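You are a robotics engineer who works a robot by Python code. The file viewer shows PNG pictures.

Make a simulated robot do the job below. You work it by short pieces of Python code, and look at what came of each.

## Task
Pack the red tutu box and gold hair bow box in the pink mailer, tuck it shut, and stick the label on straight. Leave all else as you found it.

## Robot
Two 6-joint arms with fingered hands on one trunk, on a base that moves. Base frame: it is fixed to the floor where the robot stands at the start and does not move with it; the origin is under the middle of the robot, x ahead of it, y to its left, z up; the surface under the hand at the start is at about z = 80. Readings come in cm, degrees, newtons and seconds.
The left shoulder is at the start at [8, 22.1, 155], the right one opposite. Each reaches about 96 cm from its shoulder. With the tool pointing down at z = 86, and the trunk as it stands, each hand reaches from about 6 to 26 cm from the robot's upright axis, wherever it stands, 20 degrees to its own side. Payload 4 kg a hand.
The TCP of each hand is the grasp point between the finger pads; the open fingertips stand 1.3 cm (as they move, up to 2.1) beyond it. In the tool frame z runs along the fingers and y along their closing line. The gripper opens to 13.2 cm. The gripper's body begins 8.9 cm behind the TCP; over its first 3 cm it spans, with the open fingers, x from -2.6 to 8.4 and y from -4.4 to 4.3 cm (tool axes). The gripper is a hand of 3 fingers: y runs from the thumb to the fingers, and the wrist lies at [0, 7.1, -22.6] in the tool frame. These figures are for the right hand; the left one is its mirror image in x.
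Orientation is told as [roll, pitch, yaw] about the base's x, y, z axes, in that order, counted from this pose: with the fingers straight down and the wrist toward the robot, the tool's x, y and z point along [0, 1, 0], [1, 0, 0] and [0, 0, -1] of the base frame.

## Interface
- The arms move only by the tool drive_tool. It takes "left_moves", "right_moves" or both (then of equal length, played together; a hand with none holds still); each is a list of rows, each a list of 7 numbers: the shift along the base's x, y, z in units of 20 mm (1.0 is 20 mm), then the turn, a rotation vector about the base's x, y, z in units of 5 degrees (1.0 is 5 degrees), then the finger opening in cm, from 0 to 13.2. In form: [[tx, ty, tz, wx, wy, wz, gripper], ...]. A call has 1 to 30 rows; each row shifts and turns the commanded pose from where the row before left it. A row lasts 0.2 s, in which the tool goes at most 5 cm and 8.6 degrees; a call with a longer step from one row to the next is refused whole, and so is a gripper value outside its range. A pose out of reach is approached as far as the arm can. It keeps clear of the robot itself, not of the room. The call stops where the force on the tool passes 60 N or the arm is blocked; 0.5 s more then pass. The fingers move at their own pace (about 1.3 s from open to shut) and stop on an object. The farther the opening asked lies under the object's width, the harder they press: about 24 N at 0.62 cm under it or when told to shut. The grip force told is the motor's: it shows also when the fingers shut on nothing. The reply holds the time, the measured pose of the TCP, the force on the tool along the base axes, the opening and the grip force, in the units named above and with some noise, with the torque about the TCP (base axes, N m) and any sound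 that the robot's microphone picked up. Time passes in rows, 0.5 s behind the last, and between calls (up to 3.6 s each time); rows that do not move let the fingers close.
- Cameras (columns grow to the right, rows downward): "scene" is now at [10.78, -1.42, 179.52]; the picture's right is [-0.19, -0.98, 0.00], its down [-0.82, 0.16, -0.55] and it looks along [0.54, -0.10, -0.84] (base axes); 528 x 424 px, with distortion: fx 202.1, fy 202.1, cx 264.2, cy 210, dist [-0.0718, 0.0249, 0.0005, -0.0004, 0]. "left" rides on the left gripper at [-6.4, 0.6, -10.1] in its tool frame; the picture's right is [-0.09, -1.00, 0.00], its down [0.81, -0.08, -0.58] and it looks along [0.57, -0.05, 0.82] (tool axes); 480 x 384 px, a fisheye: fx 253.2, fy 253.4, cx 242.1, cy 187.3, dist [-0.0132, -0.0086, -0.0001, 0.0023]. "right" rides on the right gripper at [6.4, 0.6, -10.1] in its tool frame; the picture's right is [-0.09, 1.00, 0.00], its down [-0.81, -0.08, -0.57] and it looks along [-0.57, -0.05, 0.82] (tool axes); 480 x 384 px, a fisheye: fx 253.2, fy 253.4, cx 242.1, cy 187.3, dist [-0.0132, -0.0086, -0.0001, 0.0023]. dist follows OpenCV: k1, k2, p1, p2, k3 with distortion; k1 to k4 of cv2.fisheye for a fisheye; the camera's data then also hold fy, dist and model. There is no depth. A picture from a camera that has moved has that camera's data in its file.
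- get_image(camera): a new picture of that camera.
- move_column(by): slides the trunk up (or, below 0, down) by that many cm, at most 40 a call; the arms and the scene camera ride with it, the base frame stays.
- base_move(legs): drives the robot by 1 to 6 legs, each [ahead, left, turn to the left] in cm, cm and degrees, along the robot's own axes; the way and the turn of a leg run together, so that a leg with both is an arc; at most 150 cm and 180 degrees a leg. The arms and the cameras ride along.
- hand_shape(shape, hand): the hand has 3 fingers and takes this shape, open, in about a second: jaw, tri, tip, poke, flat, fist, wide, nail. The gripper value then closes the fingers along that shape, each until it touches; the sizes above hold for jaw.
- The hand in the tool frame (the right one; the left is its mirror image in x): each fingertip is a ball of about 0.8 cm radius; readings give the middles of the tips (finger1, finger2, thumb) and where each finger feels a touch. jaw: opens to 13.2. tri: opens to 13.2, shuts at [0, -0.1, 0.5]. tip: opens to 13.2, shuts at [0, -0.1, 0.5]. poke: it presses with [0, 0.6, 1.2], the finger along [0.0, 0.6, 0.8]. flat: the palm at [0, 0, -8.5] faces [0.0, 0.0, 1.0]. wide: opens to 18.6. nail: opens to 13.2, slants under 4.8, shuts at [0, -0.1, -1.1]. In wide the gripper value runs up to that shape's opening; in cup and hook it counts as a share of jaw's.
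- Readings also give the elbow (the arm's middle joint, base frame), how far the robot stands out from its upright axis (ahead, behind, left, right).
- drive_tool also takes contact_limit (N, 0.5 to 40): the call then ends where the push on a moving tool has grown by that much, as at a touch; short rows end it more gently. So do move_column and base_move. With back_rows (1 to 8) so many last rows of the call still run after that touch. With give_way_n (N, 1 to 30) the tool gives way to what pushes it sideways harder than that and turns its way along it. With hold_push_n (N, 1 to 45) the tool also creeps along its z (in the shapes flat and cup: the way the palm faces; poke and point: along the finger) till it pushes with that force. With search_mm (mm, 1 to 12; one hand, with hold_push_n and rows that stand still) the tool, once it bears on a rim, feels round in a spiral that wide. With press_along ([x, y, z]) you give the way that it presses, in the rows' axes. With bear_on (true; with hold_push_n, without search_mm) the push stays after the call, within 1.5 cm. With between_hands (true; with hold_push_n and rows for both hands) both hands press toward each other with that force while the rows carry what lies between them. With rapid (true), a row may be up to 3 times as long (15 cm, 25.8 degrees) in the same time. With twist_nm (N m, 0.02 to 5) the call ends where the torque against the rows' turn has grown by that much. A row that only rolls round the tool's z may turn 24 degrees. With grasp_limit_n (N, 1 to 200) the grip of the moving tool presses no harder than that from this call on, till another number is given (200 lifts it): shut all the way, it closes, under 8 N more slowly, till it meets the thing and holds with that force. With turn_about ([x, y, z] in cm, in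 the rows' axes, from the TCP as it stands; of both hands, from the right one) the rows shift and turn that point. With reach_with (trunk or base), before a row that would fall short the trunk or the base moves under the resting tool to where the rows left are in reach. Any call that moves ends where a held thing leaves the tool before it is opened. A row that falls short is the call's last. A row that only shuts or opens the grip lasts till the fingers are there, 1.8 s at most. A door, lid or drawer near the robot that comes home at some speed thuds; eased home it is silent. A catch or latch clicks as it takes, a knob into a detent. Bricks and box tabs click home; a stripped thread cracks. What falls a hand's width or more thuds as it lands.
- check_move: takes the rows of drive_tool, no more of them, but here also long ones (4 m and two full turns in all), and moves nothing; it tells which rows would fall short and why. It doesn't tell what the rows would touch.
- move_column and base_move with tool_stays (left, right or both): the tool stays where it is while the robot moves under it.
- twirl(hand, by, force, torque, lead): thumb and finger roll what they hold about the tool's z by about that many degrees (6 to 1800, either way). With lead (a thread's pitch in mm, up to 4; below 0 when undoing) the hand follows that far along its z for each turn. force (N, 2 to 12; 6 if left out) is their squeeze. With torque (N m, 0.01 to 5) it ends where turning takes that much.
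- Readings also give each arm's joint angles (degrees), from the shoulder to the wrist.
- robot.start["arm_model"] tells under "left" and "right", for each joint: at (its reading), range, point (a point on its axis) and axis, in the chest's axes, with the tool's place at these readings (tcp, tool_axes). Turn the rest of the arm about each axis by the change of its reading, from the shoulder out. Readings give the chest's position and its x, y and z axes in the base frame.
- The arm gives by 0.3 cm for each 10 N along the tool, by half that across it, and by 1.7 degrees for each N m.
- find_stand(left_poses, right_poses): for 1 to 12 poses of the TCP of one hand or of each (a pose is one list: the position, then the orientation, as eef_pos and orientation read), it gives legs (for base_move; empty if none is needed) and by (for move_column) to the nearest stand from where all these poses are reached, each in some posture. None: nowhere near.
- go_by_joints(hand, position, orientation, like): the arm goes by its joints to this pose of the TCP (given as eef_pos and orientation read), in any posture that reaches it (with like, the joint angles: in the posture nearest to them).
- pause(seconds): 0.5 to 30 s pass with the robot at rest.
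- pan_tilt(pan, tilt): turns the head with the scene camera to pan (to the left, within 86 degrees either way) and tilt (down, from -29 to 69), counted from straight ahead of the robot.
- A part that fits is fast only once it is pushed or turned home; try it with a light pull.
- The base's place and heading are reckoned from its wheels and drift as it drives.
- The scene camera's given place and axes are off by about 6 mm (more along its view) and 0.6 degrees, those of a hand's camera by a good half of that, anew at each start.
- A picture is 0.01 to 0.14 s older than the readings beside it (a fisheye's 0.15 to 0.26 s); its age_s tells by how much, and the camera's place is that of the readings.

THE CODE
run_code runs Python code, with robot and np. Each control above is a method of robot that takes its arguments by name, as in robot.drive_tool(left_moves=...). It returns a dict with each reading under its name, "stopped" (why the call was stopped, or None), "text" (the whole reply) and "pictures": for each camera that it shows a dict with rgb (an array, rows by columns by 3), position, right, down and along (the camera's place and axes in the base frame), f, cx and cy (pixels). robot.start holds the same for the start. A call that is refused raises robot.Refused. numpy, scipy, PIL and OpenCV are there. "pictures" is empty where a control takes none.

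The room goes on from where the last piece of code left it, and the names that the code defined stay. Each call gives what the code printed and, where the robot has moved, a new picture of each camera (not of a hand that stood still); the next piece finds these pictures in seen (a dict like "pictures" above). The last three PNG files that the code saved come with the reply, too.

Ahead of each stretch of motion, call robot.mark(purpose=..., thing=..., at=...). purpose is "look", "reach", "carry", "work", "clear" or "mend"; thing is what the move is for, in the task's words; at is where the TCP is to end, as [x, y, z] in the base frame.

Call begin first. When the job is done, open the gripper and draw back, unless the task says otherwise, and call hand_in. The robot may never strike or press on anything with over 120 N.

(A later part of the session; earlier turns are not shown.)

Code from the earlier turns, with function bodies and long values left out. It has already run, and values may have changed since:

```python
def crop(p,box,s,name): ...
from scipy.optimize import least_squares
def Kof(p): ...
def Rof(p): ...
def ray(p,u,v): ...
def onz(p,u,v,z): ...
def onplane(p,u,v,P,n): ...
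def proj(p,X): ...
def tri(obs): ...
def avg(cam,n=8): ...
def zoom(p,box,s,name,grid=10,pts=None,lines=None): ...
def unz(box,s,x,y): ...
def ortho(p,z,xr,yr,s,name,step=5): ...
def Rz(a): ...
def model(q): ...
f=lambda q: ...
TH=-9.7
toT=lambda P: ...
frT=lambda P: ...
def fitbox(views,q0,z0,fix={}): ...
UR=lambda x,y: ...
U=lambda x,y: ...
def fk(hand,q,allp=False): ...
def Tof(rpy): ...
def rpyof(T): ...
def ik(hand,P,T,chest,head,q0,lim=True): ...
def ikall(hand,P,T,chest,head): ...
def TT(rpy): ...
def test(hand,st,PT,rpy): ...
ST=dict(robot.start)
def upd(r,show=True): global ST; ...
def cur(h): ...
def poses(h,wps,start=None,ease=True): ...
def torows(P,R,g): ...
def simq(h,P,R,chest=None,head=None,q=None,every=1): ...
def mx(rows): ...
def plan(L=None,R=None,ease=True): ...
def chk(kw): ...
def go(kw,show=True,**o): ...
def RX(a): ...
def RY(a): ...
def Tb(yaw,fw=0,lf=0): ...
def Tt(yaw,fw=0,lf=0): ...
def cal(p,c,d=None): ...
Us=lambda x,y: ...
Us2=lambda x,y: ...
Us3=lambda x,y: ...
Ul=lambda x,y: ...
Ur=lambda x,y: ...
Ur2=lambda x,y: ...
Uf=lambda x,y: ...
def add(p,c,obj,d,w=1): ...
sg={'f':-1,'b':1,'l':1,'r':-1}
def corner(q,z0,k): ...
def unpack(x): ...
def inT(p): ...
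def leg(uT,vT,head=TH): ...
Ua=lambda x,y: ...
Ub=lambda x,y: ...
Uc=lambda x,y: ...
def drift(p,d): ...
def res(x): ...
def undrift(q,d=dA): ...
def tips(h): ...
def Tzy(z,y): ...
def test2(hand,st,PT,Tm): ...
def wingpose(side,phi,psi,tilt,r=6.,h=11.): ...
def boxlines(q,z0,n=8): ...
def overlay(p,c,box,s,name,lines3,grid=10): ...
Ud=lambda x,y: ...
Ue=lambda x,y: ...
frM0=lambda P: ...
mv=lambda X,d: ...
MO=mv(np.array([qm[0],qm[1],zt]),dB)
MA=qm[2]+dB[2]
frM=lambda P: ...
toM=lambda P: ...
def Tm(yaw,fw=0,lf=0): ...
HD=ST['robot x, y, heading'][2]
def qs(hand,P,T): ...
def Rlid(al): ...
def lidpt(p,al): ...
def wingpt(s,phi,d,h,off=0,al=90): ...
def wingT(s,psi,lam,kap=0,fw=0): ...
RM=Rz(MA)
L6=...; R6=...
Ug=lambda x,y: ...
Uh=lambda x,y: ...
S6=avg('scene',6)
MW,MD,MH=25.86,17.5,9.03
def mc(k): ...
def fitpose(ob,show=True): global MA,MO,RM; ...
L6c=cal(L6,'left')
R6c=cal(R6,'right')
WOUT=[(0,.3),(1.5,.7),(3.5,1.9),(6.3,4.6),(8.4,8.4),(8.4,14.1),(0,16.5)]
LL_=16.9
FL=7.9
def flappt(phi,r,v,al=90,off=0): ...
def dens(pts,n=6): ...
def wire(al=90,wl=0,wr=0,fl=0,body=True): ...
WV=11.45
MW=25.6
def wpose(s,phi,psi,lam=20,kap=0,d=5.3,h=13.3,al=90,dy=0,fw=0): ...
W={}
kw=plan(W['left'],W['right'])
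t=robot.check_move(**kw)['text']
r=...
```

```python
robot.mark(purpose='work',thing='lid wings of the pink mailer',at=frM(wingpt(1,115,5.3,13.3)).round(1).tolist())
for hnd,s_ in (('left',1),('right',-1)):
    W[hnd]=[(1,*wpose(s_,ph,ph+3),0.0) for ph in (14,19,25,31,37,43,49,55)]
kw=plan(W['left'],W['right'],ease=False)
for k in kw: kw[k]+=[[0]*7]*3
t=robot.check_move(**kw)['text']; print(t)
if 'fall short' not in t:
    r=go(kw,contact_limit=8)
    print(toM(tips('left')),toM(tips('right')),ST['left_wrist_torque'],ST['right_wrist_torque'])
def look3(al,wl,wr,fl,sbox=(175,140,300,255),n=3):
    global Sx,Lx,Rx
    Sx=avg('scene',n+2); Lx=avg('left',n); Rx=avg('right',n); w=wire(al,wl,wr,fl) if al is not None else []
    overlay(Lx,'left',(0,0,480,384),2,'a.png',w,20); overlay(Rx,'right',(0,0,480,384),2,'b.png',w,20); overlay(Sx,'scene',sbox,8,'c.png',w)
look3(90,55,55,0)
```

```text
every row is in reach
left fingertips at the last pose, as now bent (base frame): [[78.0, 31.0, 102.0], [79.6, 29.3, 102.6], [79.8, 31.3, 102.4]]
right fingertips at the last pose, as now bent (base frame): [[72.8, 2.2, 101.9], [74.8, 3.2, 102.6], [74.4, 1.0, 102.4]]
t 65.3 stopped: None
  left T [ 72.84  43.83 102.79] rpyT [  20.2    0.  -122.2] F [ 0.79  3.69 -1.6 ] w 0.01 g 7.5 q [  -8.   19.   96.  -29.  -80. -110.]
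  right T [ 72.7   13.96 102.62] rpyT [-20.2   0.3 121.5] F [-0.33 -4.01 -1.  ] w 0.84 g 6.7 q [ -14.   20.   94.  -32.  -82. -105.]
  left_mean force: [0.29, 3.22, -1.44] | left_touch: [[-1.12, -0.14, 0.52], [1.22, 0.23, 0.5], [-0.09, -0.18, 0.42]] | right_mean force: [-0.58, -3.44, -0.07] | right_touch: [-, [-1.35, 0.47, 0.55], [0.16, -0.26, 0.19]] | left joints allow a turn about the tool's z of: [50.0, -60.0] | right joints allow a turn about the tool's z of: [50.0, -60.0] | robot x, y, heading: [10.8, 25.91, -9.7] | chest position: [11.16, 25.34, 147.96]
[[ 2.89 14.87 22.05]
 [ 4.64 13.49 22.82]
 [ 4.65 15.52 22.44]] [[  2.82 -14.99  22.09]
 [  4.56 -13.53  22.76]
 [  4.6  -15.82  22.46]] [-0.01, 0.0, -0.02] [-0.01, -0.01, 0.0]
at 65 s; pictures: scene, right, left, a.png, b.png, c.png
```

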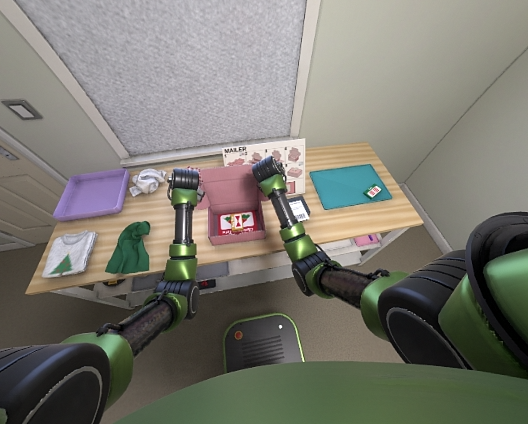

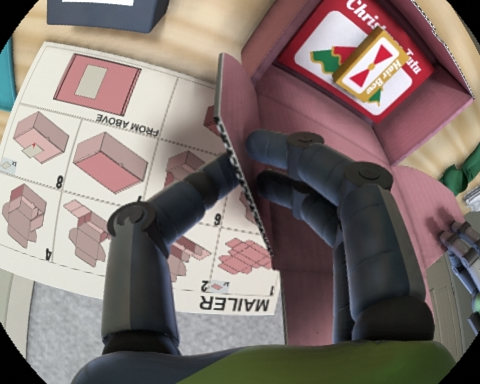

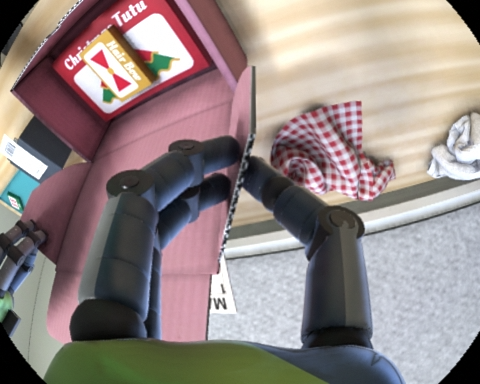

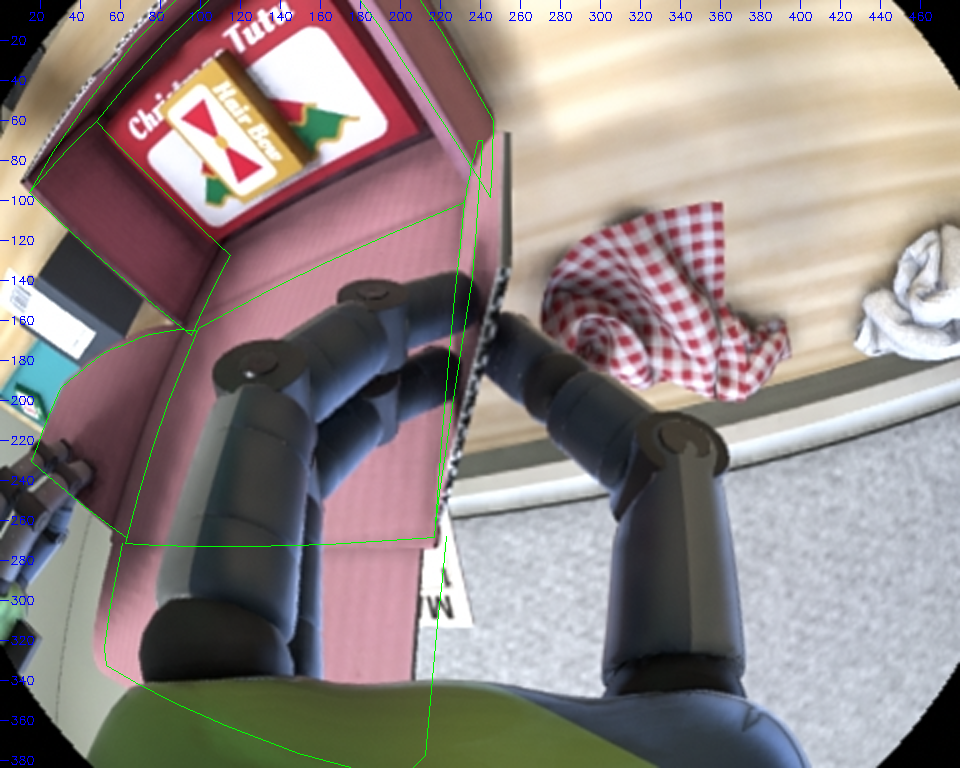

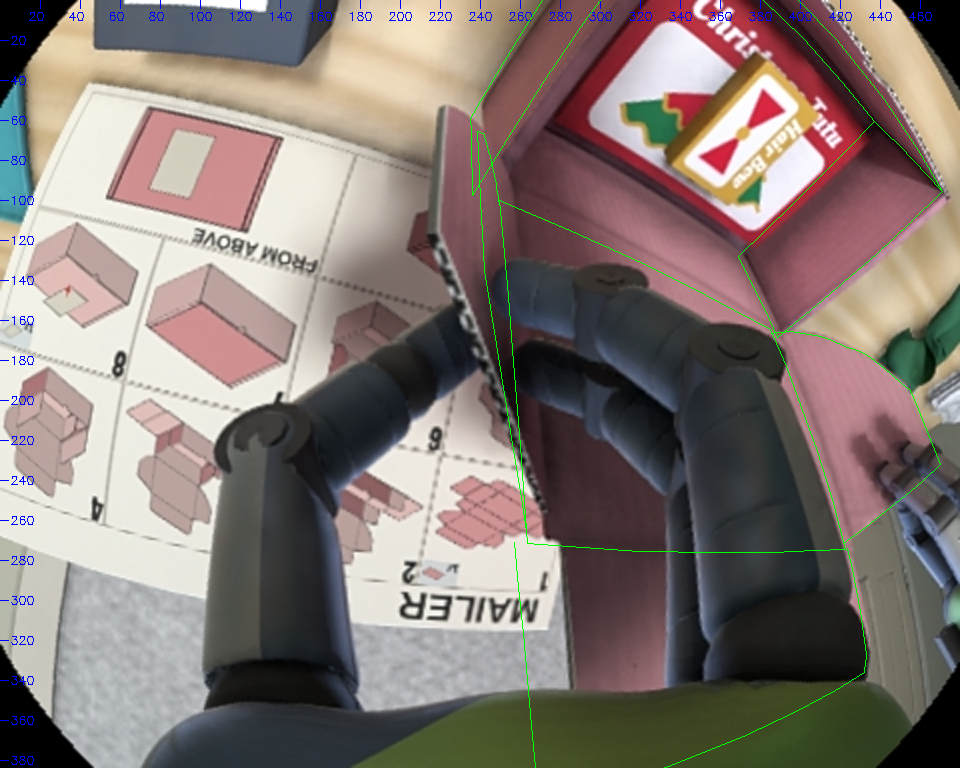

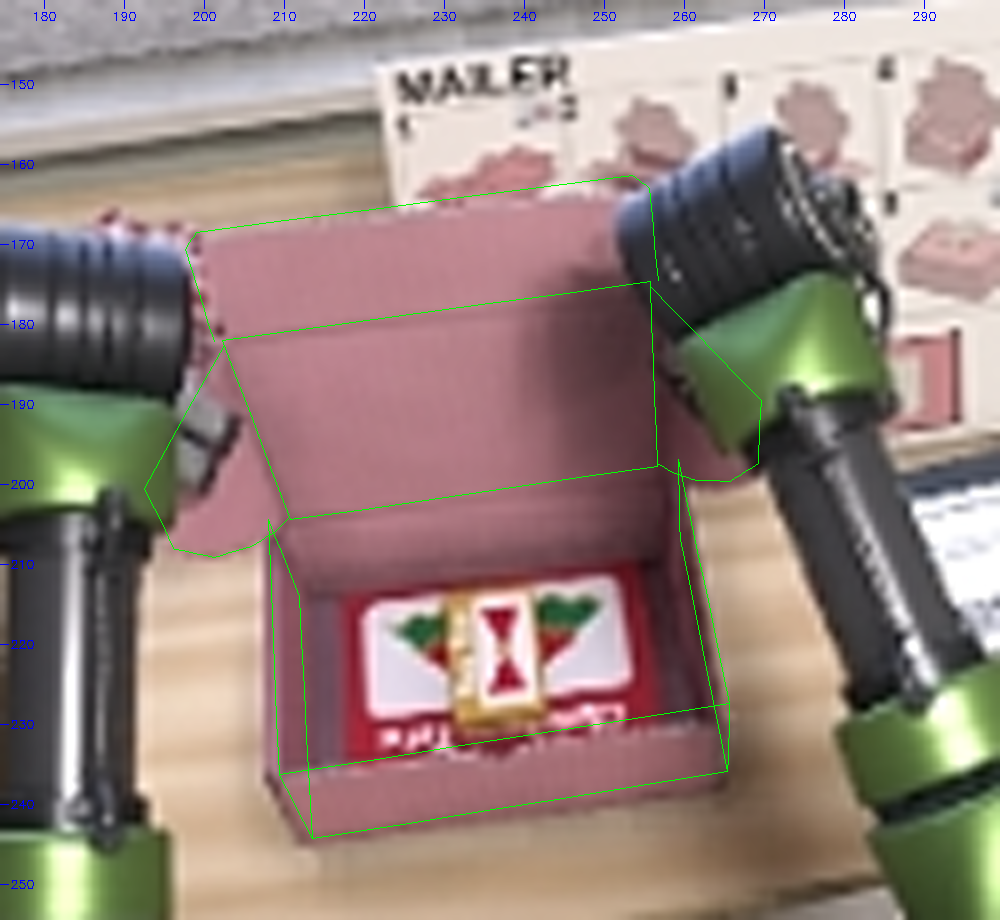

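```python
WV=11.3; MO=frM([0,.15,0])
DD={1:5.45,-1:5.7}
def wseq(seq):
    W={}
    for hnd,s_ in (('left',1),('right',-1)):
        W[hnd]=[(1,*wpose(s_,ph,ps,lam,kap,d=DD[s_],al=al,fw=90-al),g) for ph,ps,lam,kap,al,g in seq]
    return W
phs=np.linspace(56,122,13)
seq=[(ph,ph+np.interp(ph,[56,122],[6,0]),np.interp(ph,[56,122],[20,15]),np.interp(ph,[52,110],[0,28]),90,0.) for ph in phs]
W=wseq(seq)
print(toM(W['left'][0][1]),toM(cur('left')[0]),toM(W['right'][0][1]),toM(cur('right')[0]))
for h in W: print([toM(w[1]+w[2]@[0,7.1,-22.6]) for w in W[h][::4]])
kw=plan(W['left'],W['right'],ease=False)
for k in kw: kw[k]+=[[0]*7]*3
t=robot.check_move(**kw)['text']; print(t,{k:mx(v) for k,v in kw.items()})
if 'fall short' not in t:
    r=go(kw,contact_limit=9)
    print(toM(tips('left')),toM(tips('right')),ST['left_wrist_torque'],ST['right_wrist_torque'])
    look3(90,122,122,0)
```

```text
[ 3.92 14.53 22.72] [ 4.02 14.66 22.9 ] [  3.71 -14.67  22.72] [  4.   -15.21  22.73]
[array([-5.9 , 12.53, 44.19]), array([-4.29, 11.41, 45.2 ]), array([-3.8 , 11.21, 45.39]), array([-3.46,  8.9 , 45.29])]
[array([ -6.11, -12.67,  44.19]), array([ -4.53, -11.46,  45.2 ]), array([ -4.05, -11.17,  45.39]), array([-3.67, -8.77, 45.29])]
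every row is in reach
left fingertips at the last pose, as now bent (base frame): [[77.1, 23.7, 102.1], [79.2, 24.7, 102.8], [77.6, 25.6, 101.8]]
right fingertips at the last pose, as now bent (base frame): [[74.4, 10.0, 102.4], [76.2, 8.4, 103.0], [74.2, 8.0, 101.8]] {'left_moves': (np.float64(0.53), np.float64(5.66)), 'right_moves': (np.float64(0.61), np.float64(5.66))}
t 69.2 stopped: None
  left T [ 72.4   37.75 102.61] rpyT [ 15.1 -28.1 -57.9] F [ 0.92  3.51 -1.4 ] w 0.01 g 7.1 q [ -12.   24.   89.  -19. -112.  -44.]
  right T [ 72.05  20.77 102.55] rpyT [-15.2 -28.3  57.6] F [-0.62 -4.06  0.2 ] w 0.72 g 7.0 q [ -18.   26.   87.  -19. -113.  -39.]
  left_mean force: [0.96, 3.92, -0.88] | left_touch: [[-1.29, 0.36, 0.3], [1.03, 0.21, 0.27], [0.07, -0.33, 0.74]] | right_mean force: [-0.46, -4.24, 0.37] | right_touch: [[1.21, 0.37, 0.06], [-1.03, 0.19, 0.08], [-0.07, -0.26, 0.61]] | left joints allow a turn about the tool's z of: [130.0, 0.0] | right joints allow a turn about the tool's z of: [0.0, -130.0] | robot x, y, heading: [10.8, 25.91, -9.7] | chest position: [11.18, 25.35, 147.96]
[[ 3.36  7.03 22.37]
 [ 5.09  8.58 22.91]
 [ 3.4   9.15 21.86]] [[ 3.04 -6.91 22.45]
 [ 4.83 -8.38 23.  ]
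 [ 2.98 -9.06 22.03]] [0.13, -0.02, 0.1] [-0.04, 0.0, -0.03]
at 69 s; pictures: scene, right, left, a.png, b.png, c.png
```

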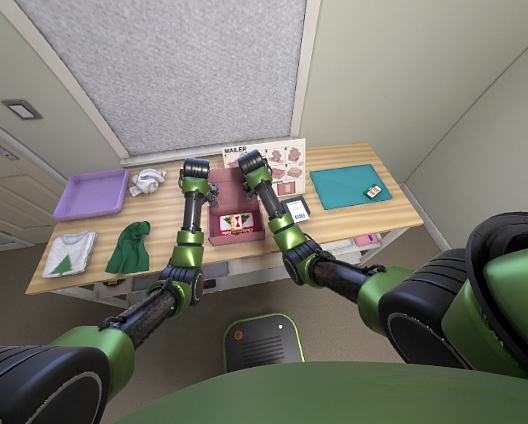

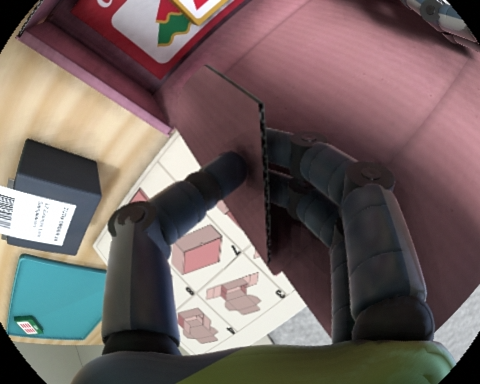

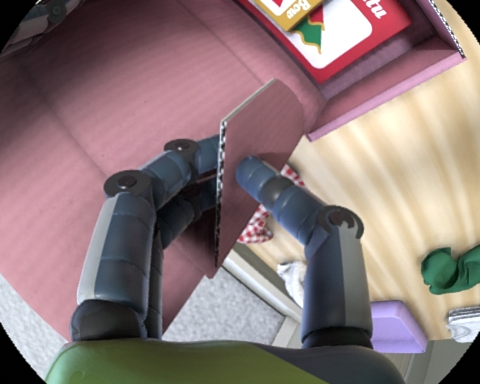

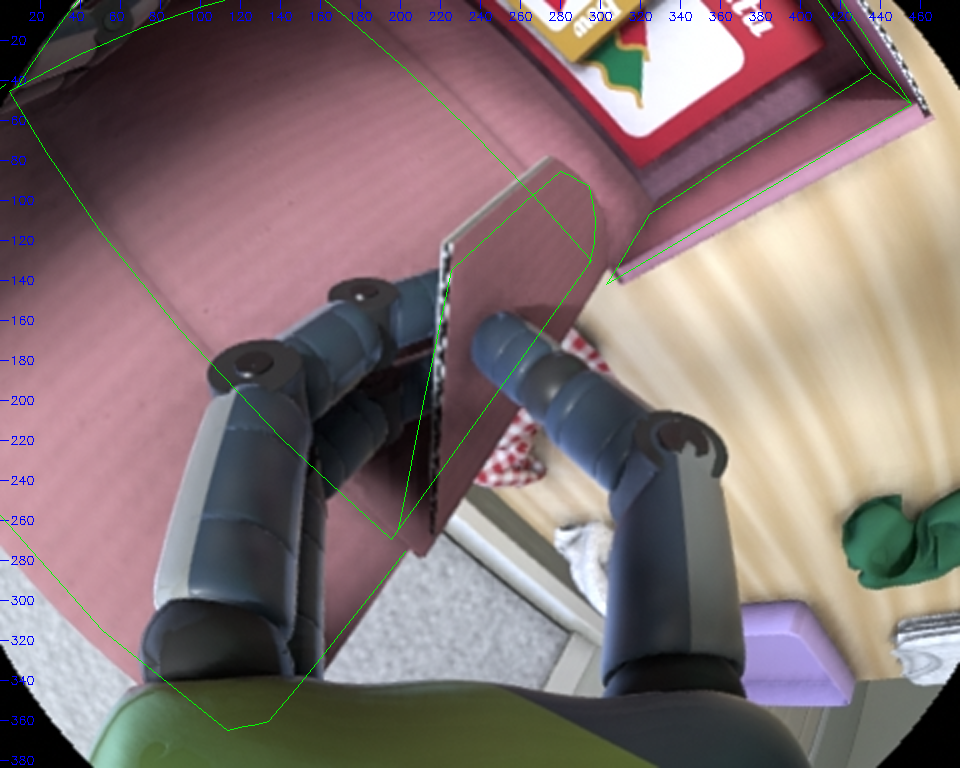

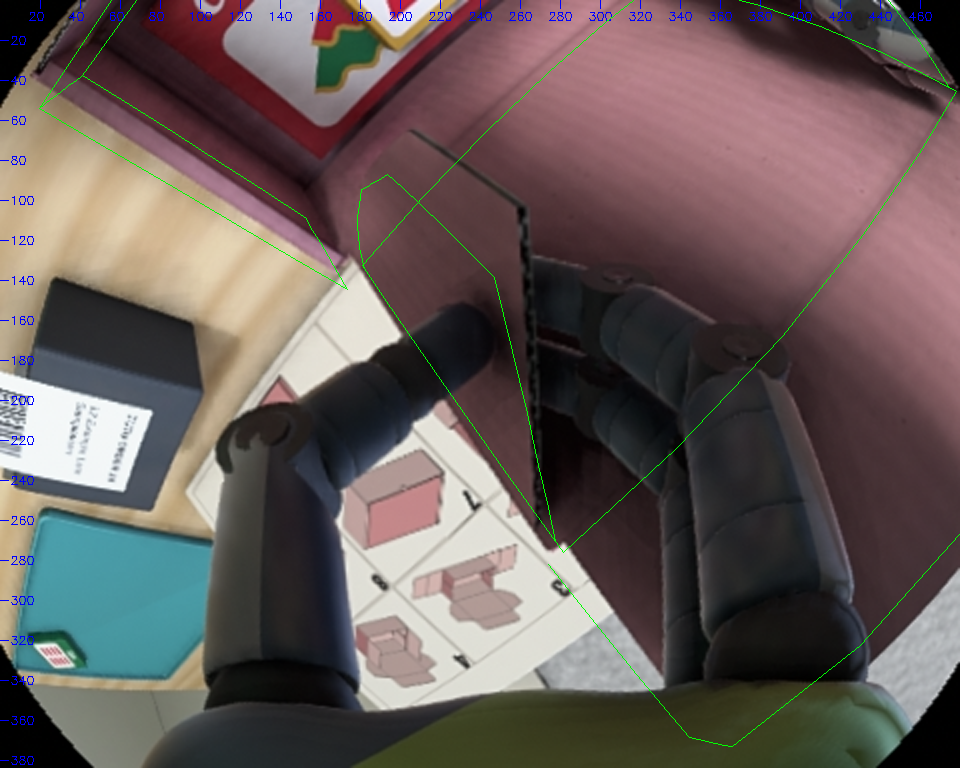

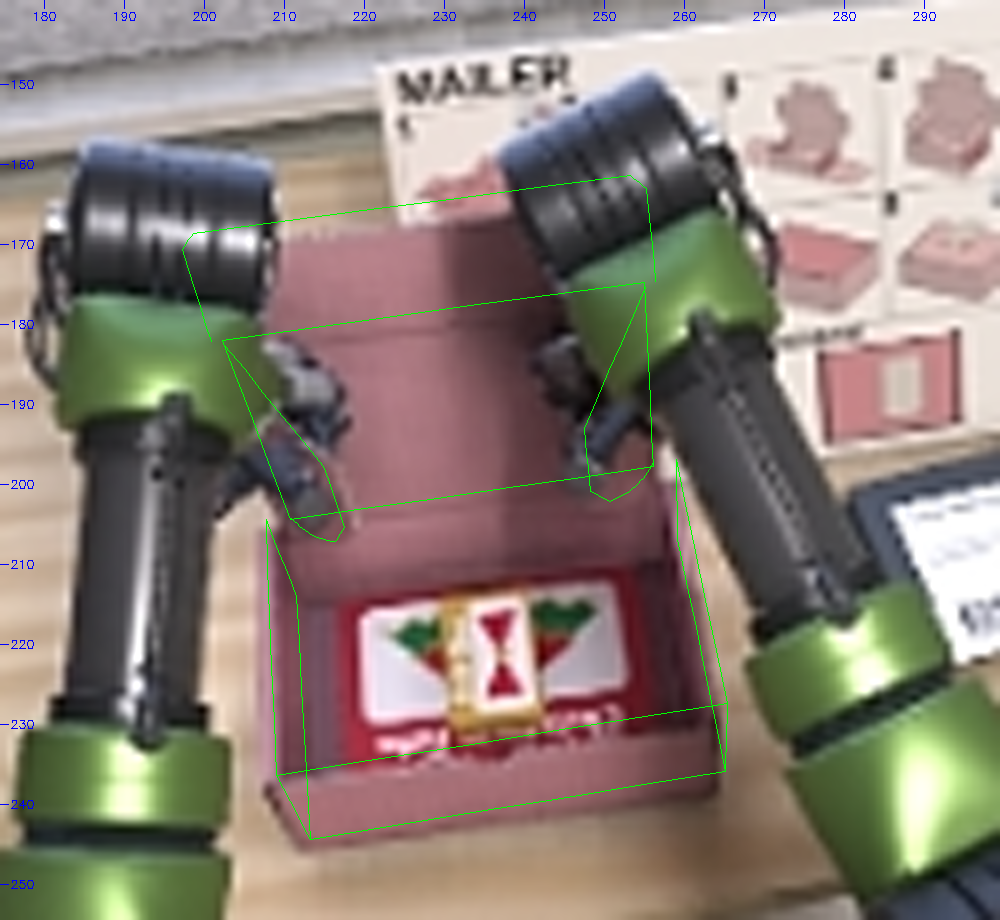

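```python
U2=lambda x,y:unz((0,0),2,x,y); U8=lambda x,y:unz((175,140),8,x,y)
MO_hand,MA_hand=MO.copy(),MA
fitpose([(Lx,'left',mc('ftl'),U2(933,119)),(Lx,'left',mc('btl'),U2(622,285)),(Rx,'right',mc('ftr'),U2(34,76)),(Rx,'right',mc('btr'),U2(344,267)),
 (Sx,'scene',mc('fbl'),U8(305,853)),(Sx,'scene',mc('ftl'),U8(263,791)),(Sx,'scene',mc('fbr'),U8(720,790))])
MO_b,MA_b=MO.copy(),MA
MO,MA=MO_hand,MA_hand; RM=Rz(MA)
for a,b in ((117,108),(103,97)):
    seq=[(ph,ph,15,28,90,0.) for ph in np.linspace(a,b,3 if a>110 else 2)]
    W=wseq(seq); kw=plan(W['left'],W['right'],ease=False)
    for k in kw: kw[k]+=[[0]*7]*4
    r=go(kw,show=False); print(b,r['stopped'],toT(r['left_mean force']),toT(r['right_mean force']),r['left_wrist_torque'],r['right_wrist_torque'],toM(cur('left')[0]),toM(cur('right')[0]))
    if r['left_mean force'][1]-r['right_mean force'][1]<0.6: break
```

```text
shift T [-0.79  0.82] turn -0.73 now [67.96 30.   79.89] -0.96 res [ 0.2 -0.4  0.8  2.1 -0.2  0.  -1.   1.8 -1.3 -0.3 -0.4 -0.4 -0.8 -0.3]
108 None [-0.08  2.27  2.11] [-0.86 -1.74  0.23] [0.06, 0.01, 0.0] [-0.07, 0.01, -0.02] [ 3.12  9.97 22.64] [ 2.86 -9.56 22.66]
97 None [-0.29  1.54  2.16] [-0.48 -0.71  0.41] [0.05, 0.0, 0.06] [-0.04, 0.0, 0.03] [ 2.91 10.81 22.72] [  2.64 -10.97  22.6 ]
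at 72 s; pictures: scene, right, left
```

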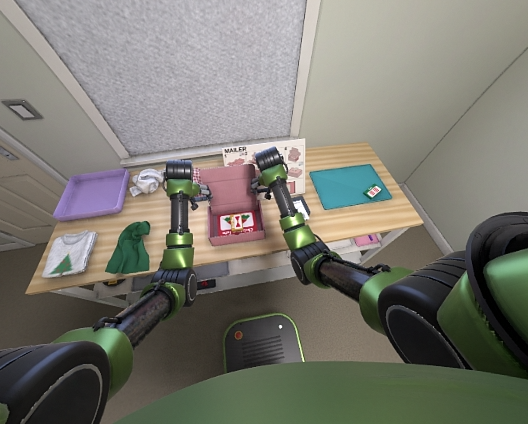

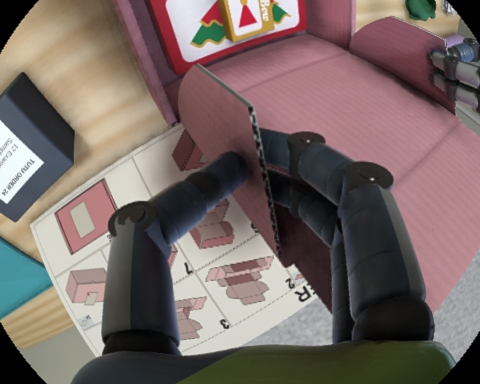

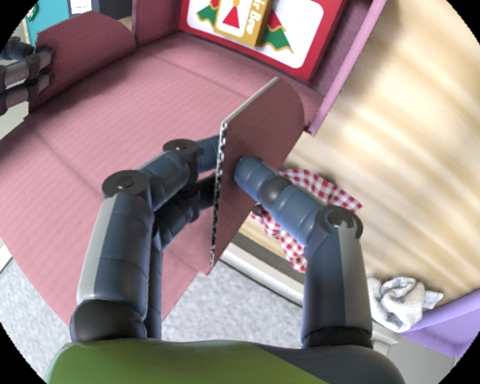

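```python
L7=avg('left',4); R7=avg('right',4); S7=avg('scene',6)
zoom(L7,(0,0,400,300),3.2,'a.png',20); zoom(R7,(120,0,480,300),3.4,'b.png',20); zoom(S7,(175,140,300,255),8,'c.png')
```

```text
at 72 s; pictures: a.png, b.png, c.png
```

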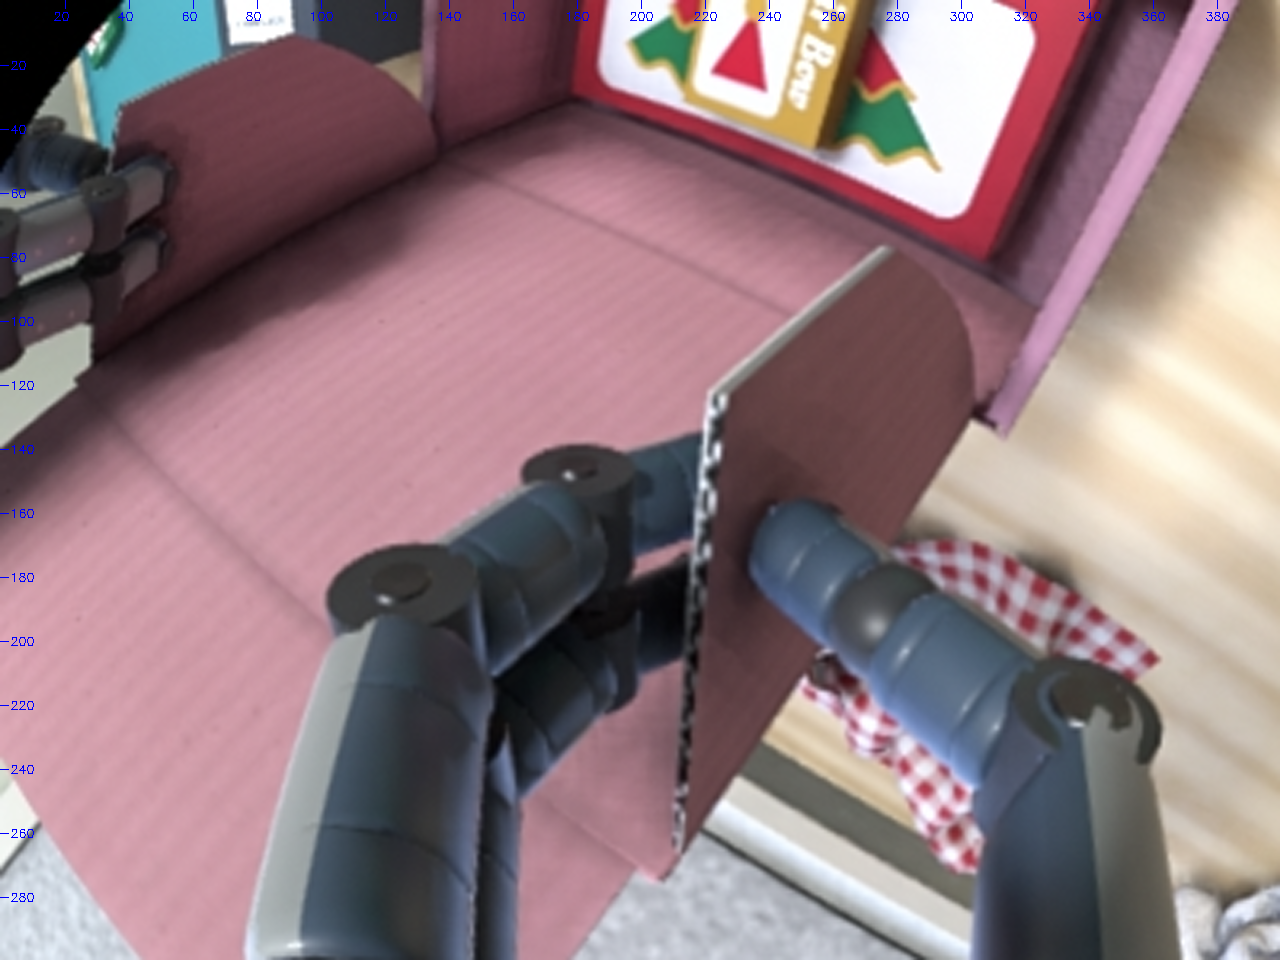

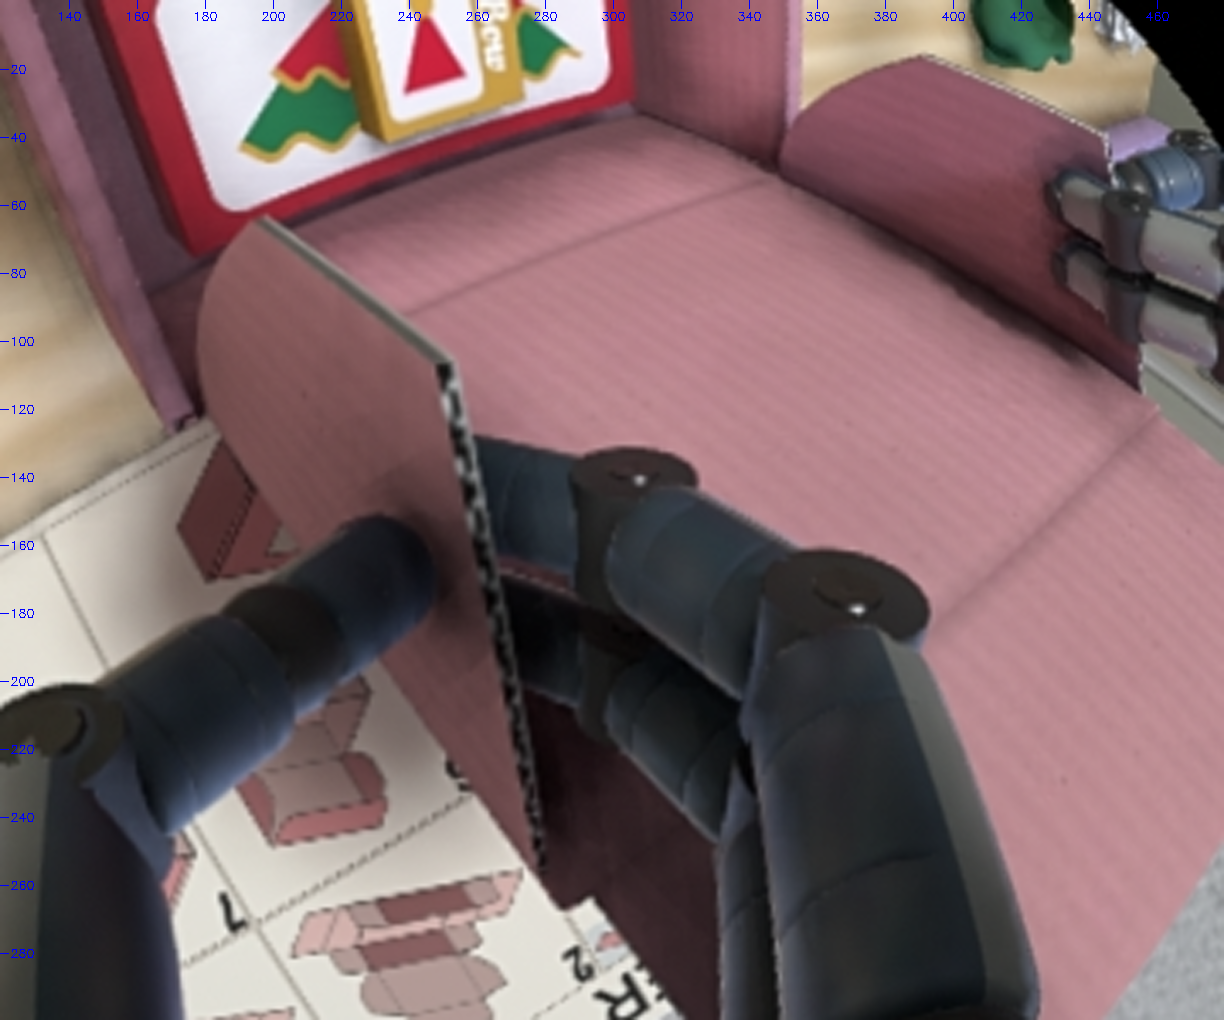

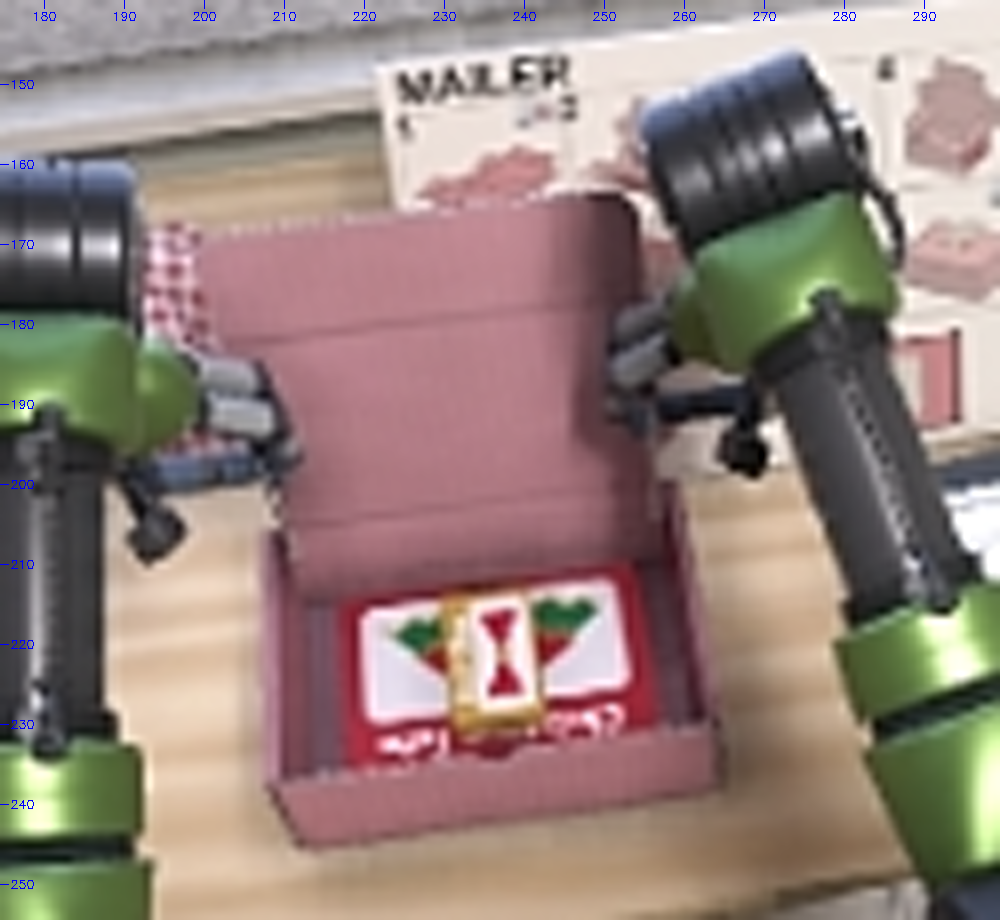

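```python
Ui=lambda x,y:unz((0,0),3.2,x,y); Uj=lambda x,y:unz((120,0),3.4,x,y)
L7c=cal(L7,'left'); R7c=cal(R7,'right')
PT={}
for k,a,b in [('Ltip',Ui(717,393),Uj(1107,134)),('Llow',Ui(886,248),Uj(924,55)),('Lroot',Ui(678,853),Uj(1141,390)),('Lcorner',Ui(660,882),Uj(1159,407)),
              ('Rtip',Ui(118,103),Uj(445,361)),('Rlow',Ui(298,33),Uj(262,217)),('Rroot',Ui(92,362),Uj(543,868)),('Rcorner',Ui(74,380),Uj(562,910)),
              ('Lrim',Ui(1004,436),Uj(790,128)),('Rrim',Ui(424,110),Uj(172,432))]:
    X,e=tri([(L7c,*a),(R7c,*b)]); PT[k]=toM(X); print(k,PT[k],np.round(e,2))
for s_,k in ((1,'L'),(-1,'R')):
    d=PT[k+'tip']-PT[k+'root']; print(k,np.degrees(np.arctan2(-d[0],s_*d[1])),np.linalg.norm(d[:2]))
print(toM(tips('left')),toM(tips('right')))
```

```text
Ltip [ 0.26  9.8  22.59] [0.14 0.14]
Llow [ 0.23  9.76 16.68] [0.13 0.13]
Lroot [ 8.1  12.05 25.31] [0.01 0.01]
Lcorner [ 8.2  12.08 26.03] [0.04 0.04]
Rtip [-0.56 -9.92 22.66] [0.13 0.13]
Rlow [-0.45 -9.77 16.47] [0.13 0.13]
Rroot [  7.3  -11.14  25.34] [0.08 0.08]
Rcorner [  7.5  -11.27  26.11] [0.04 0.04]
Lrim [ 6.8  13.19  9.39] [0.76 0.76]
Rrim [  6.02 -12.36   9.68] [1.03 1.03]
L 106.056648918938 8.154283698199315
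R 98.83322002579911 7.949053507774125
[[ 2.02  9.48 22.48]
 [ 4.28 10.19 22.86]
 [ 3.   11.37 21.98]] [[  1.66  -9.85  22.41]
 [  4.1  -10.19  22.92]
 [  2.61 -11.72  21.98]]
at 72 s; pictures: none, as the robot has not moved
```

```python
MO=frM([-.82,.48,0]); MA-=1.7; RM=Rz(MA); WV=11.6
def pinchpt(h):
    t=toM(tips(h)); return (t[2]+(t[0]+t[1])/2)/2
for h,s_ in (('left',1),('right',-1)):
    p=pinchpt(h); d=p-np.array([8.5,s_*WV,9]); print(h,p,np.hypot(d[0],d[1]),np.degrees(np.arctan2(-d[0],s_*d[1])),d[2])
for ps,lam,kap in [(126,15,28),(126,20,28),(126,20,33),(130,20,30),(126,25,35),(122,18,28)]:
    o=[]
    for h,s_ in (('left',1),('right',-1)):
        P,T=wpose(s_,136,ps,lam,kap,d=5.2,h=13.4); q,e=ik(h,P,T,ST['chest position'],HD,ST[h+'_joint angles'],lim=False)
        o+=[round(q[5]),toM(P+T@[0,7.1,-22.6]),toM(P+T@[-8.4*s_,.6,-10])]
    print(ps,lam,kap,*o)
```

```text
left [ 3.6  10.23 22.32] 5.0912180909540785 105.56932579167947 13.322361243198355
right [  3.9  -11.24  22.32] 4.613229236212584 94.52597896747062 13.320259653641987
126 15 28 -112 [-2.48  7.82 45.39] [-5.82  4.16 29.67] -114 [-2.48 -7.82 45.39] [-5.82 -4.16 29.67]
126 20 28 -111 [-3.87  6.46 44.86] [-6.08  3.41 28.82] -113 [-3.87 -6.46 44.86] [-6.08 -3.41 28.82]
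126 20 33 -108 [-5.01  8.04 44.43] [-6.4   3.86 28.55] -110 [-5.01 -8.04 44.43] [-6.4  -3.86 28.55]
130 20 30 -111 [-4.25  6.46 44.71] [-5.88  2.83 28.72] -113 [-4.25 -6.46 44.71] [-5.88 -2.83 28.72]
126 25 35 -104 [-6.7   7.21 43.58] [-6.64  3.22 27.59] -107 [-6.7  -7.21 43.58] [-6.64 -3.22 27.59]
122 18 28 -110 [-3.37  7.58 45.09] [-6.26  4.47 29.16] -112 [-3.37 -7.58 45.09] [-6.26 -4.47 29.16]
at 72 s; pictures: none, as the robot has not moved
```

```python
DD={1:5.1,-1:4.7}
def wrows(s_,seq): return [(1,*wpose(s_,ph,ps,lam,kap,d=DD[s_],h=13.33),g) for ph,ps,lam,kap,g in seq]
f_=np.array([.1,.25,.43,.61,.78,.92,1.0])
W={h:wrows(s_,[(p0+(136-p0)*f,98.7+(125-98.7)*f if s_>0 else 95.3+(125-95.3)*f,15+f,28+5*f,0.) for f in f_]) for h,s_,p0 in (('left',1,105.6),('right',-1,94.5))}
print(toM(W['left'][0][1]),toM(cur('left')[0]),toM(W['right'][0][1]),toM(cur('right')[0]))
kw=plan(W['left'],W['right'],ease=False)
for k in kw: kw[k]+=[[0]*7]*4
t=robot.check_move(**kw)['text']; print(t,{k:mx(v) for k,v in kw.items()})
if 'fall short' not in t:
    r=go(kw,contact_limit=12); print(pinchpt('left'),pinchpt('right'),r['left_wrist_torque'],r['right_wrist_torque'])
    look3(90,136,136,0)
```

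```text
[ 3.47 10.26 22.71] [ 3.42 10.44 22.72] [  3.69 -11.2   22.71] [  3.8  -11.34  22.6 ]
every row is in reach
left fingertips at the last pose, as now bent (base frame): [[77.7, 23.3, 102.3], [79.7, 24.6, 102.7], [78.1, 25.3, 101.8]]
right fingertips at the last pose, as now bent (base frame): [[75.2, 10.1, 102.5], [76.7, 8.3, 103.1], [74.8, 8.1, 102.1]] {'left_moves': (np.float64(0.49), np.float64(4.91)), 'right_moves': (np.float64(0.62), np.float64(5.51))}
t 74.5 stopped: None
  left T [ 72.76  37.72 102.45] rpyT [ 15.9 -33.  -56.9] F [-0.05  4.46  1.1 ] w 0.01 g 6.9 q [ -11.   22.   91.  -15. -109.  -42.]
  right T [ 72.63  20.99 102.67] rpyT [-16.1 -33.3  52.8] F [-0.95 -4.52 -0.6 ] w 0.72 g 6.8 q [ -17.   24.   88.  -16. -111.  -32.]
  left_mean force: [0.63, 4.21, 1.65] | left_touch: [[-1.26, 0.51, 0.18], [1.01, 0.36, 0.23], [0.05, -0.29, 0.8]] | right_mean force: [-1.02, -3.65, 0.0] | right_touch: [[1.12, 0.4, 0.14], [-1.08, 0.31, -0.02], [-0.03, -0.51, 0.58]] | left joints allow a turn about the tool's z of: [130.0, -20.0] | right joints allow a turn about the tool's z of: [20.0, -140.0] | robot x, y, heading: [10.8, 25.91, -9.7] | chest position: [11.13, 25.51, 148.0]
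[ 4.83  8.08 22.19] [ 5.12 -8.41 22.53] [0.12, 0.03, 0.08] [-0.08, -0.01, -0.05]
at 75 s; pictures: scene, right, left, a.png, b.png, c.png
```

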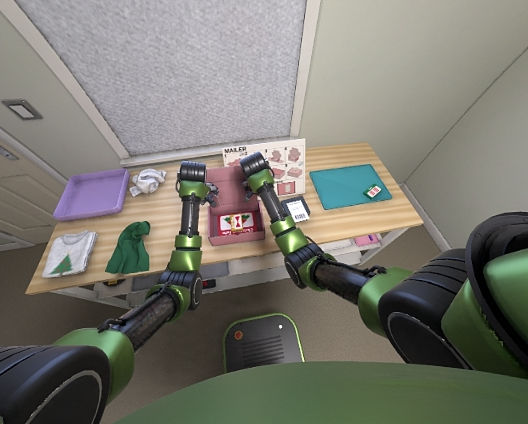

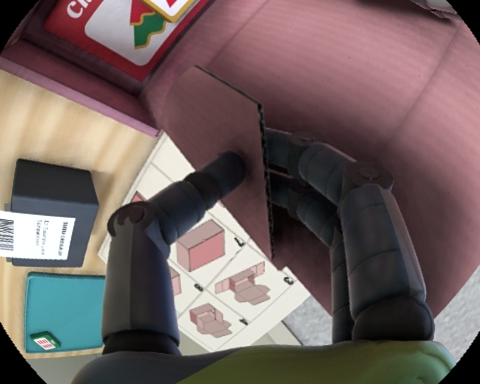

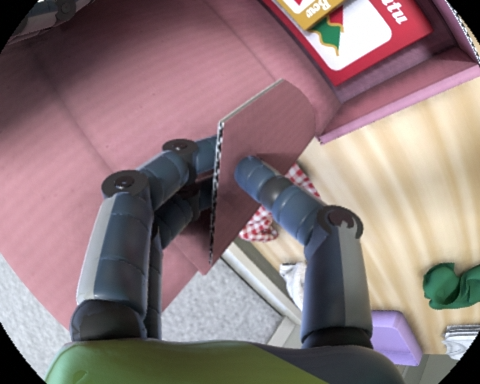

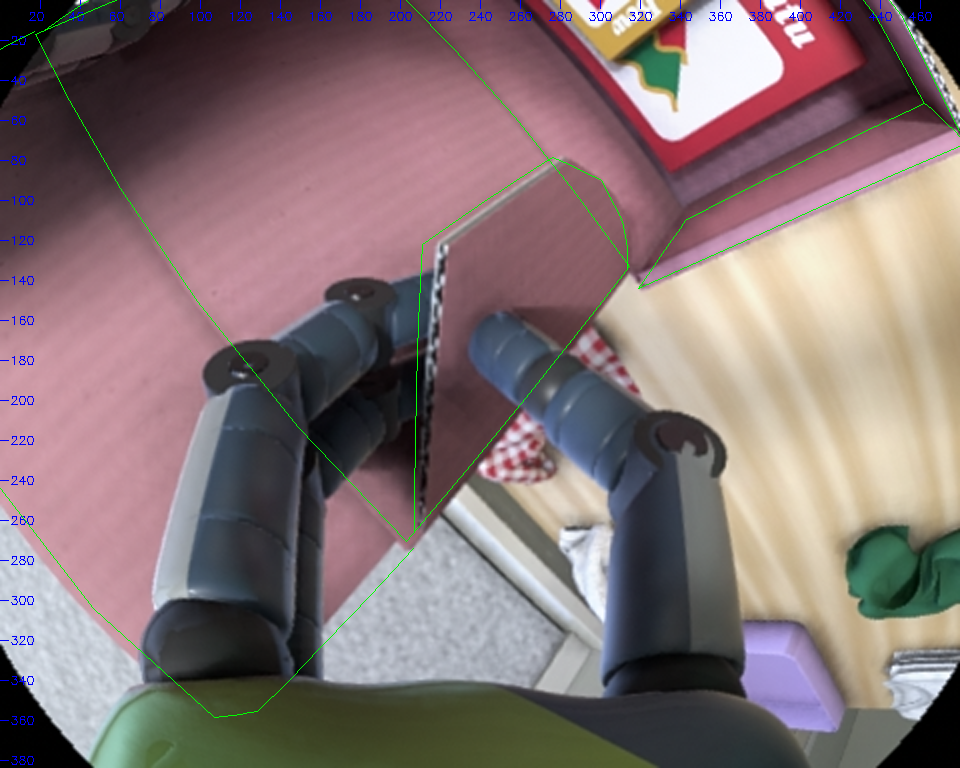

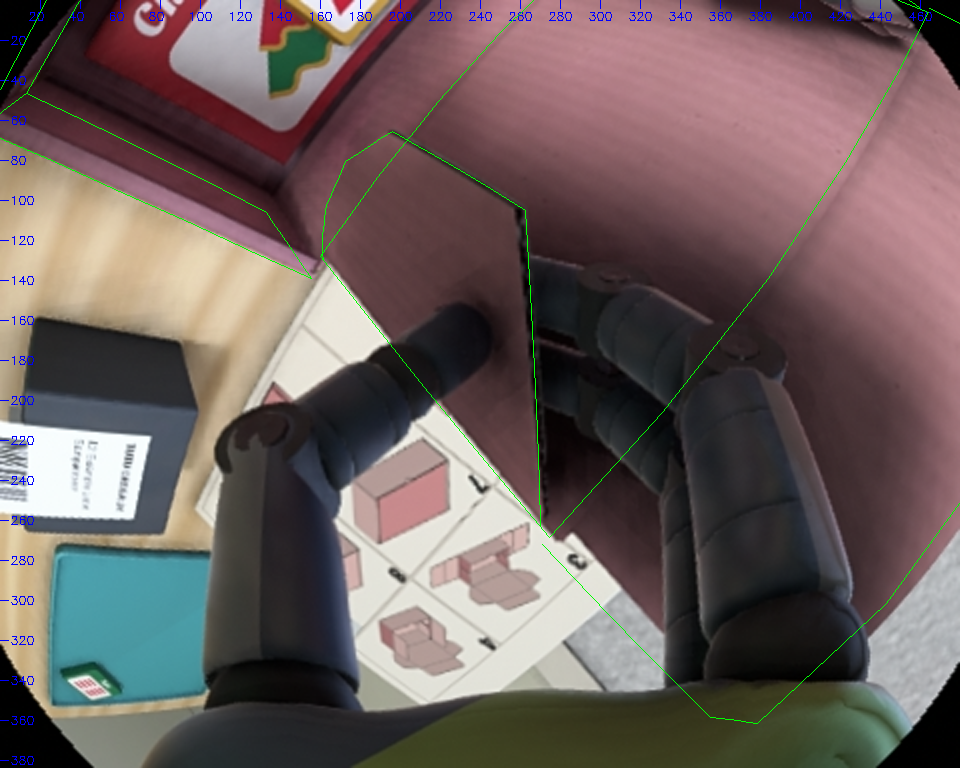

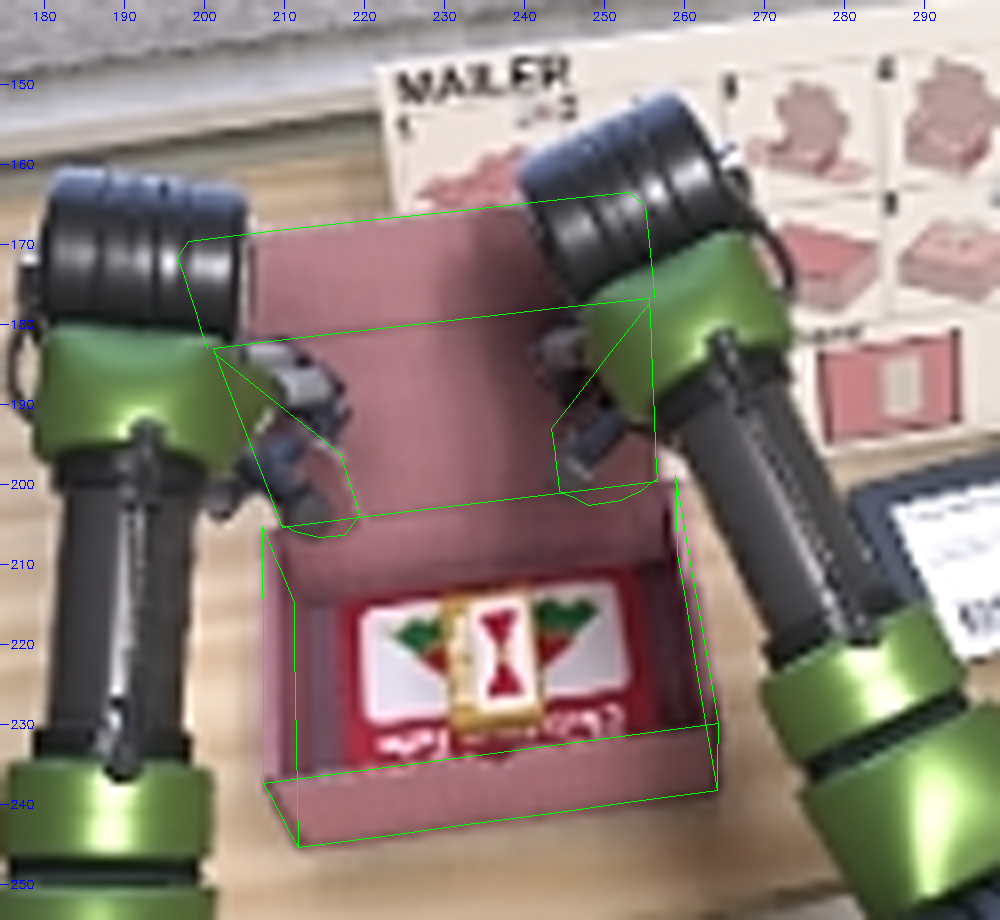

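```python
robot.mark(purpose='clear',thing='lid wings of the pink mailer',at=frM(wingpt(1,92,5,13.3)).round(1).tolist())
seq=[(132,122,16,32,0.),(125,117,16,30,0.),(117,112,16,28,0.),(110,106,16,25,0.),(104,101,16,21,1.5),(98,96,16,17,2.6),(94,93,16,14,3.2),(92,91,16,13,3.4)]
W={h:wrows(s_,seq) for h,s_ in (('left',1),('right',-1))}
kw=plan(W['left'],W['right'],ease=False)
t=robot.check_move(**kw)['text']; print(t,{k:mx(v) for k,v in kw.items()})
if 'fall short' not in t:
    r=go(kw); robot.pause(seconds=1)
    look3(90,90,90,0)
```

```text
every row is in reach
left fingertips at the last pose, as now bent (base frame): [[76.4, 27.6, 102.1], [78.7, 27.4, 102.7], [77.8, 29.1, 102.2]]
right fingertips at the last pose, as now bent (base frame): [[72.5, 7.0, 102.1], [74.7, 6.4, 102.8], [73.1, 4.9, 102.3]] {'left_moves': (np.float64(0.71), np.float64(6.71)), 'right_moves': (np.float64(0.65), np.float64(6.71))}
t 76.8 stopped: None
  left T [ 71.74  41.   102.65] rpyT [ 16.2 -13.2 -91.1] F [-0.76  0.88 -0.3 ] w 3.52 g 0.1 q [ -11.   24.   90.  -30. -103.  -82.]
  right T [ 71.29  18.07 102.58] rpyT [-16.  -13.   87.4] F [-0.08 -1.33 -0.8 ] w 3.54 g 0.0 q [ -17.   26.   86.  -32. -107.  -74.]
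  left_touch: [-, -, [-0.33, -1.91, 0.47]] | right_touch: [-, -, [0.29, -2.02, 0.48]] | left joints allow a turn about the tool's z of: [90.0, -20.0] | right joints allow a turn about the tool's z of: [10.0, -100.0] | robot x, y, heading: [10.8, 25.91, -9.7] | chest position: [11.02, 25.49, 147.99]
at 78 s; pictures: scene, right, left, a.png, b.png, c.png
```

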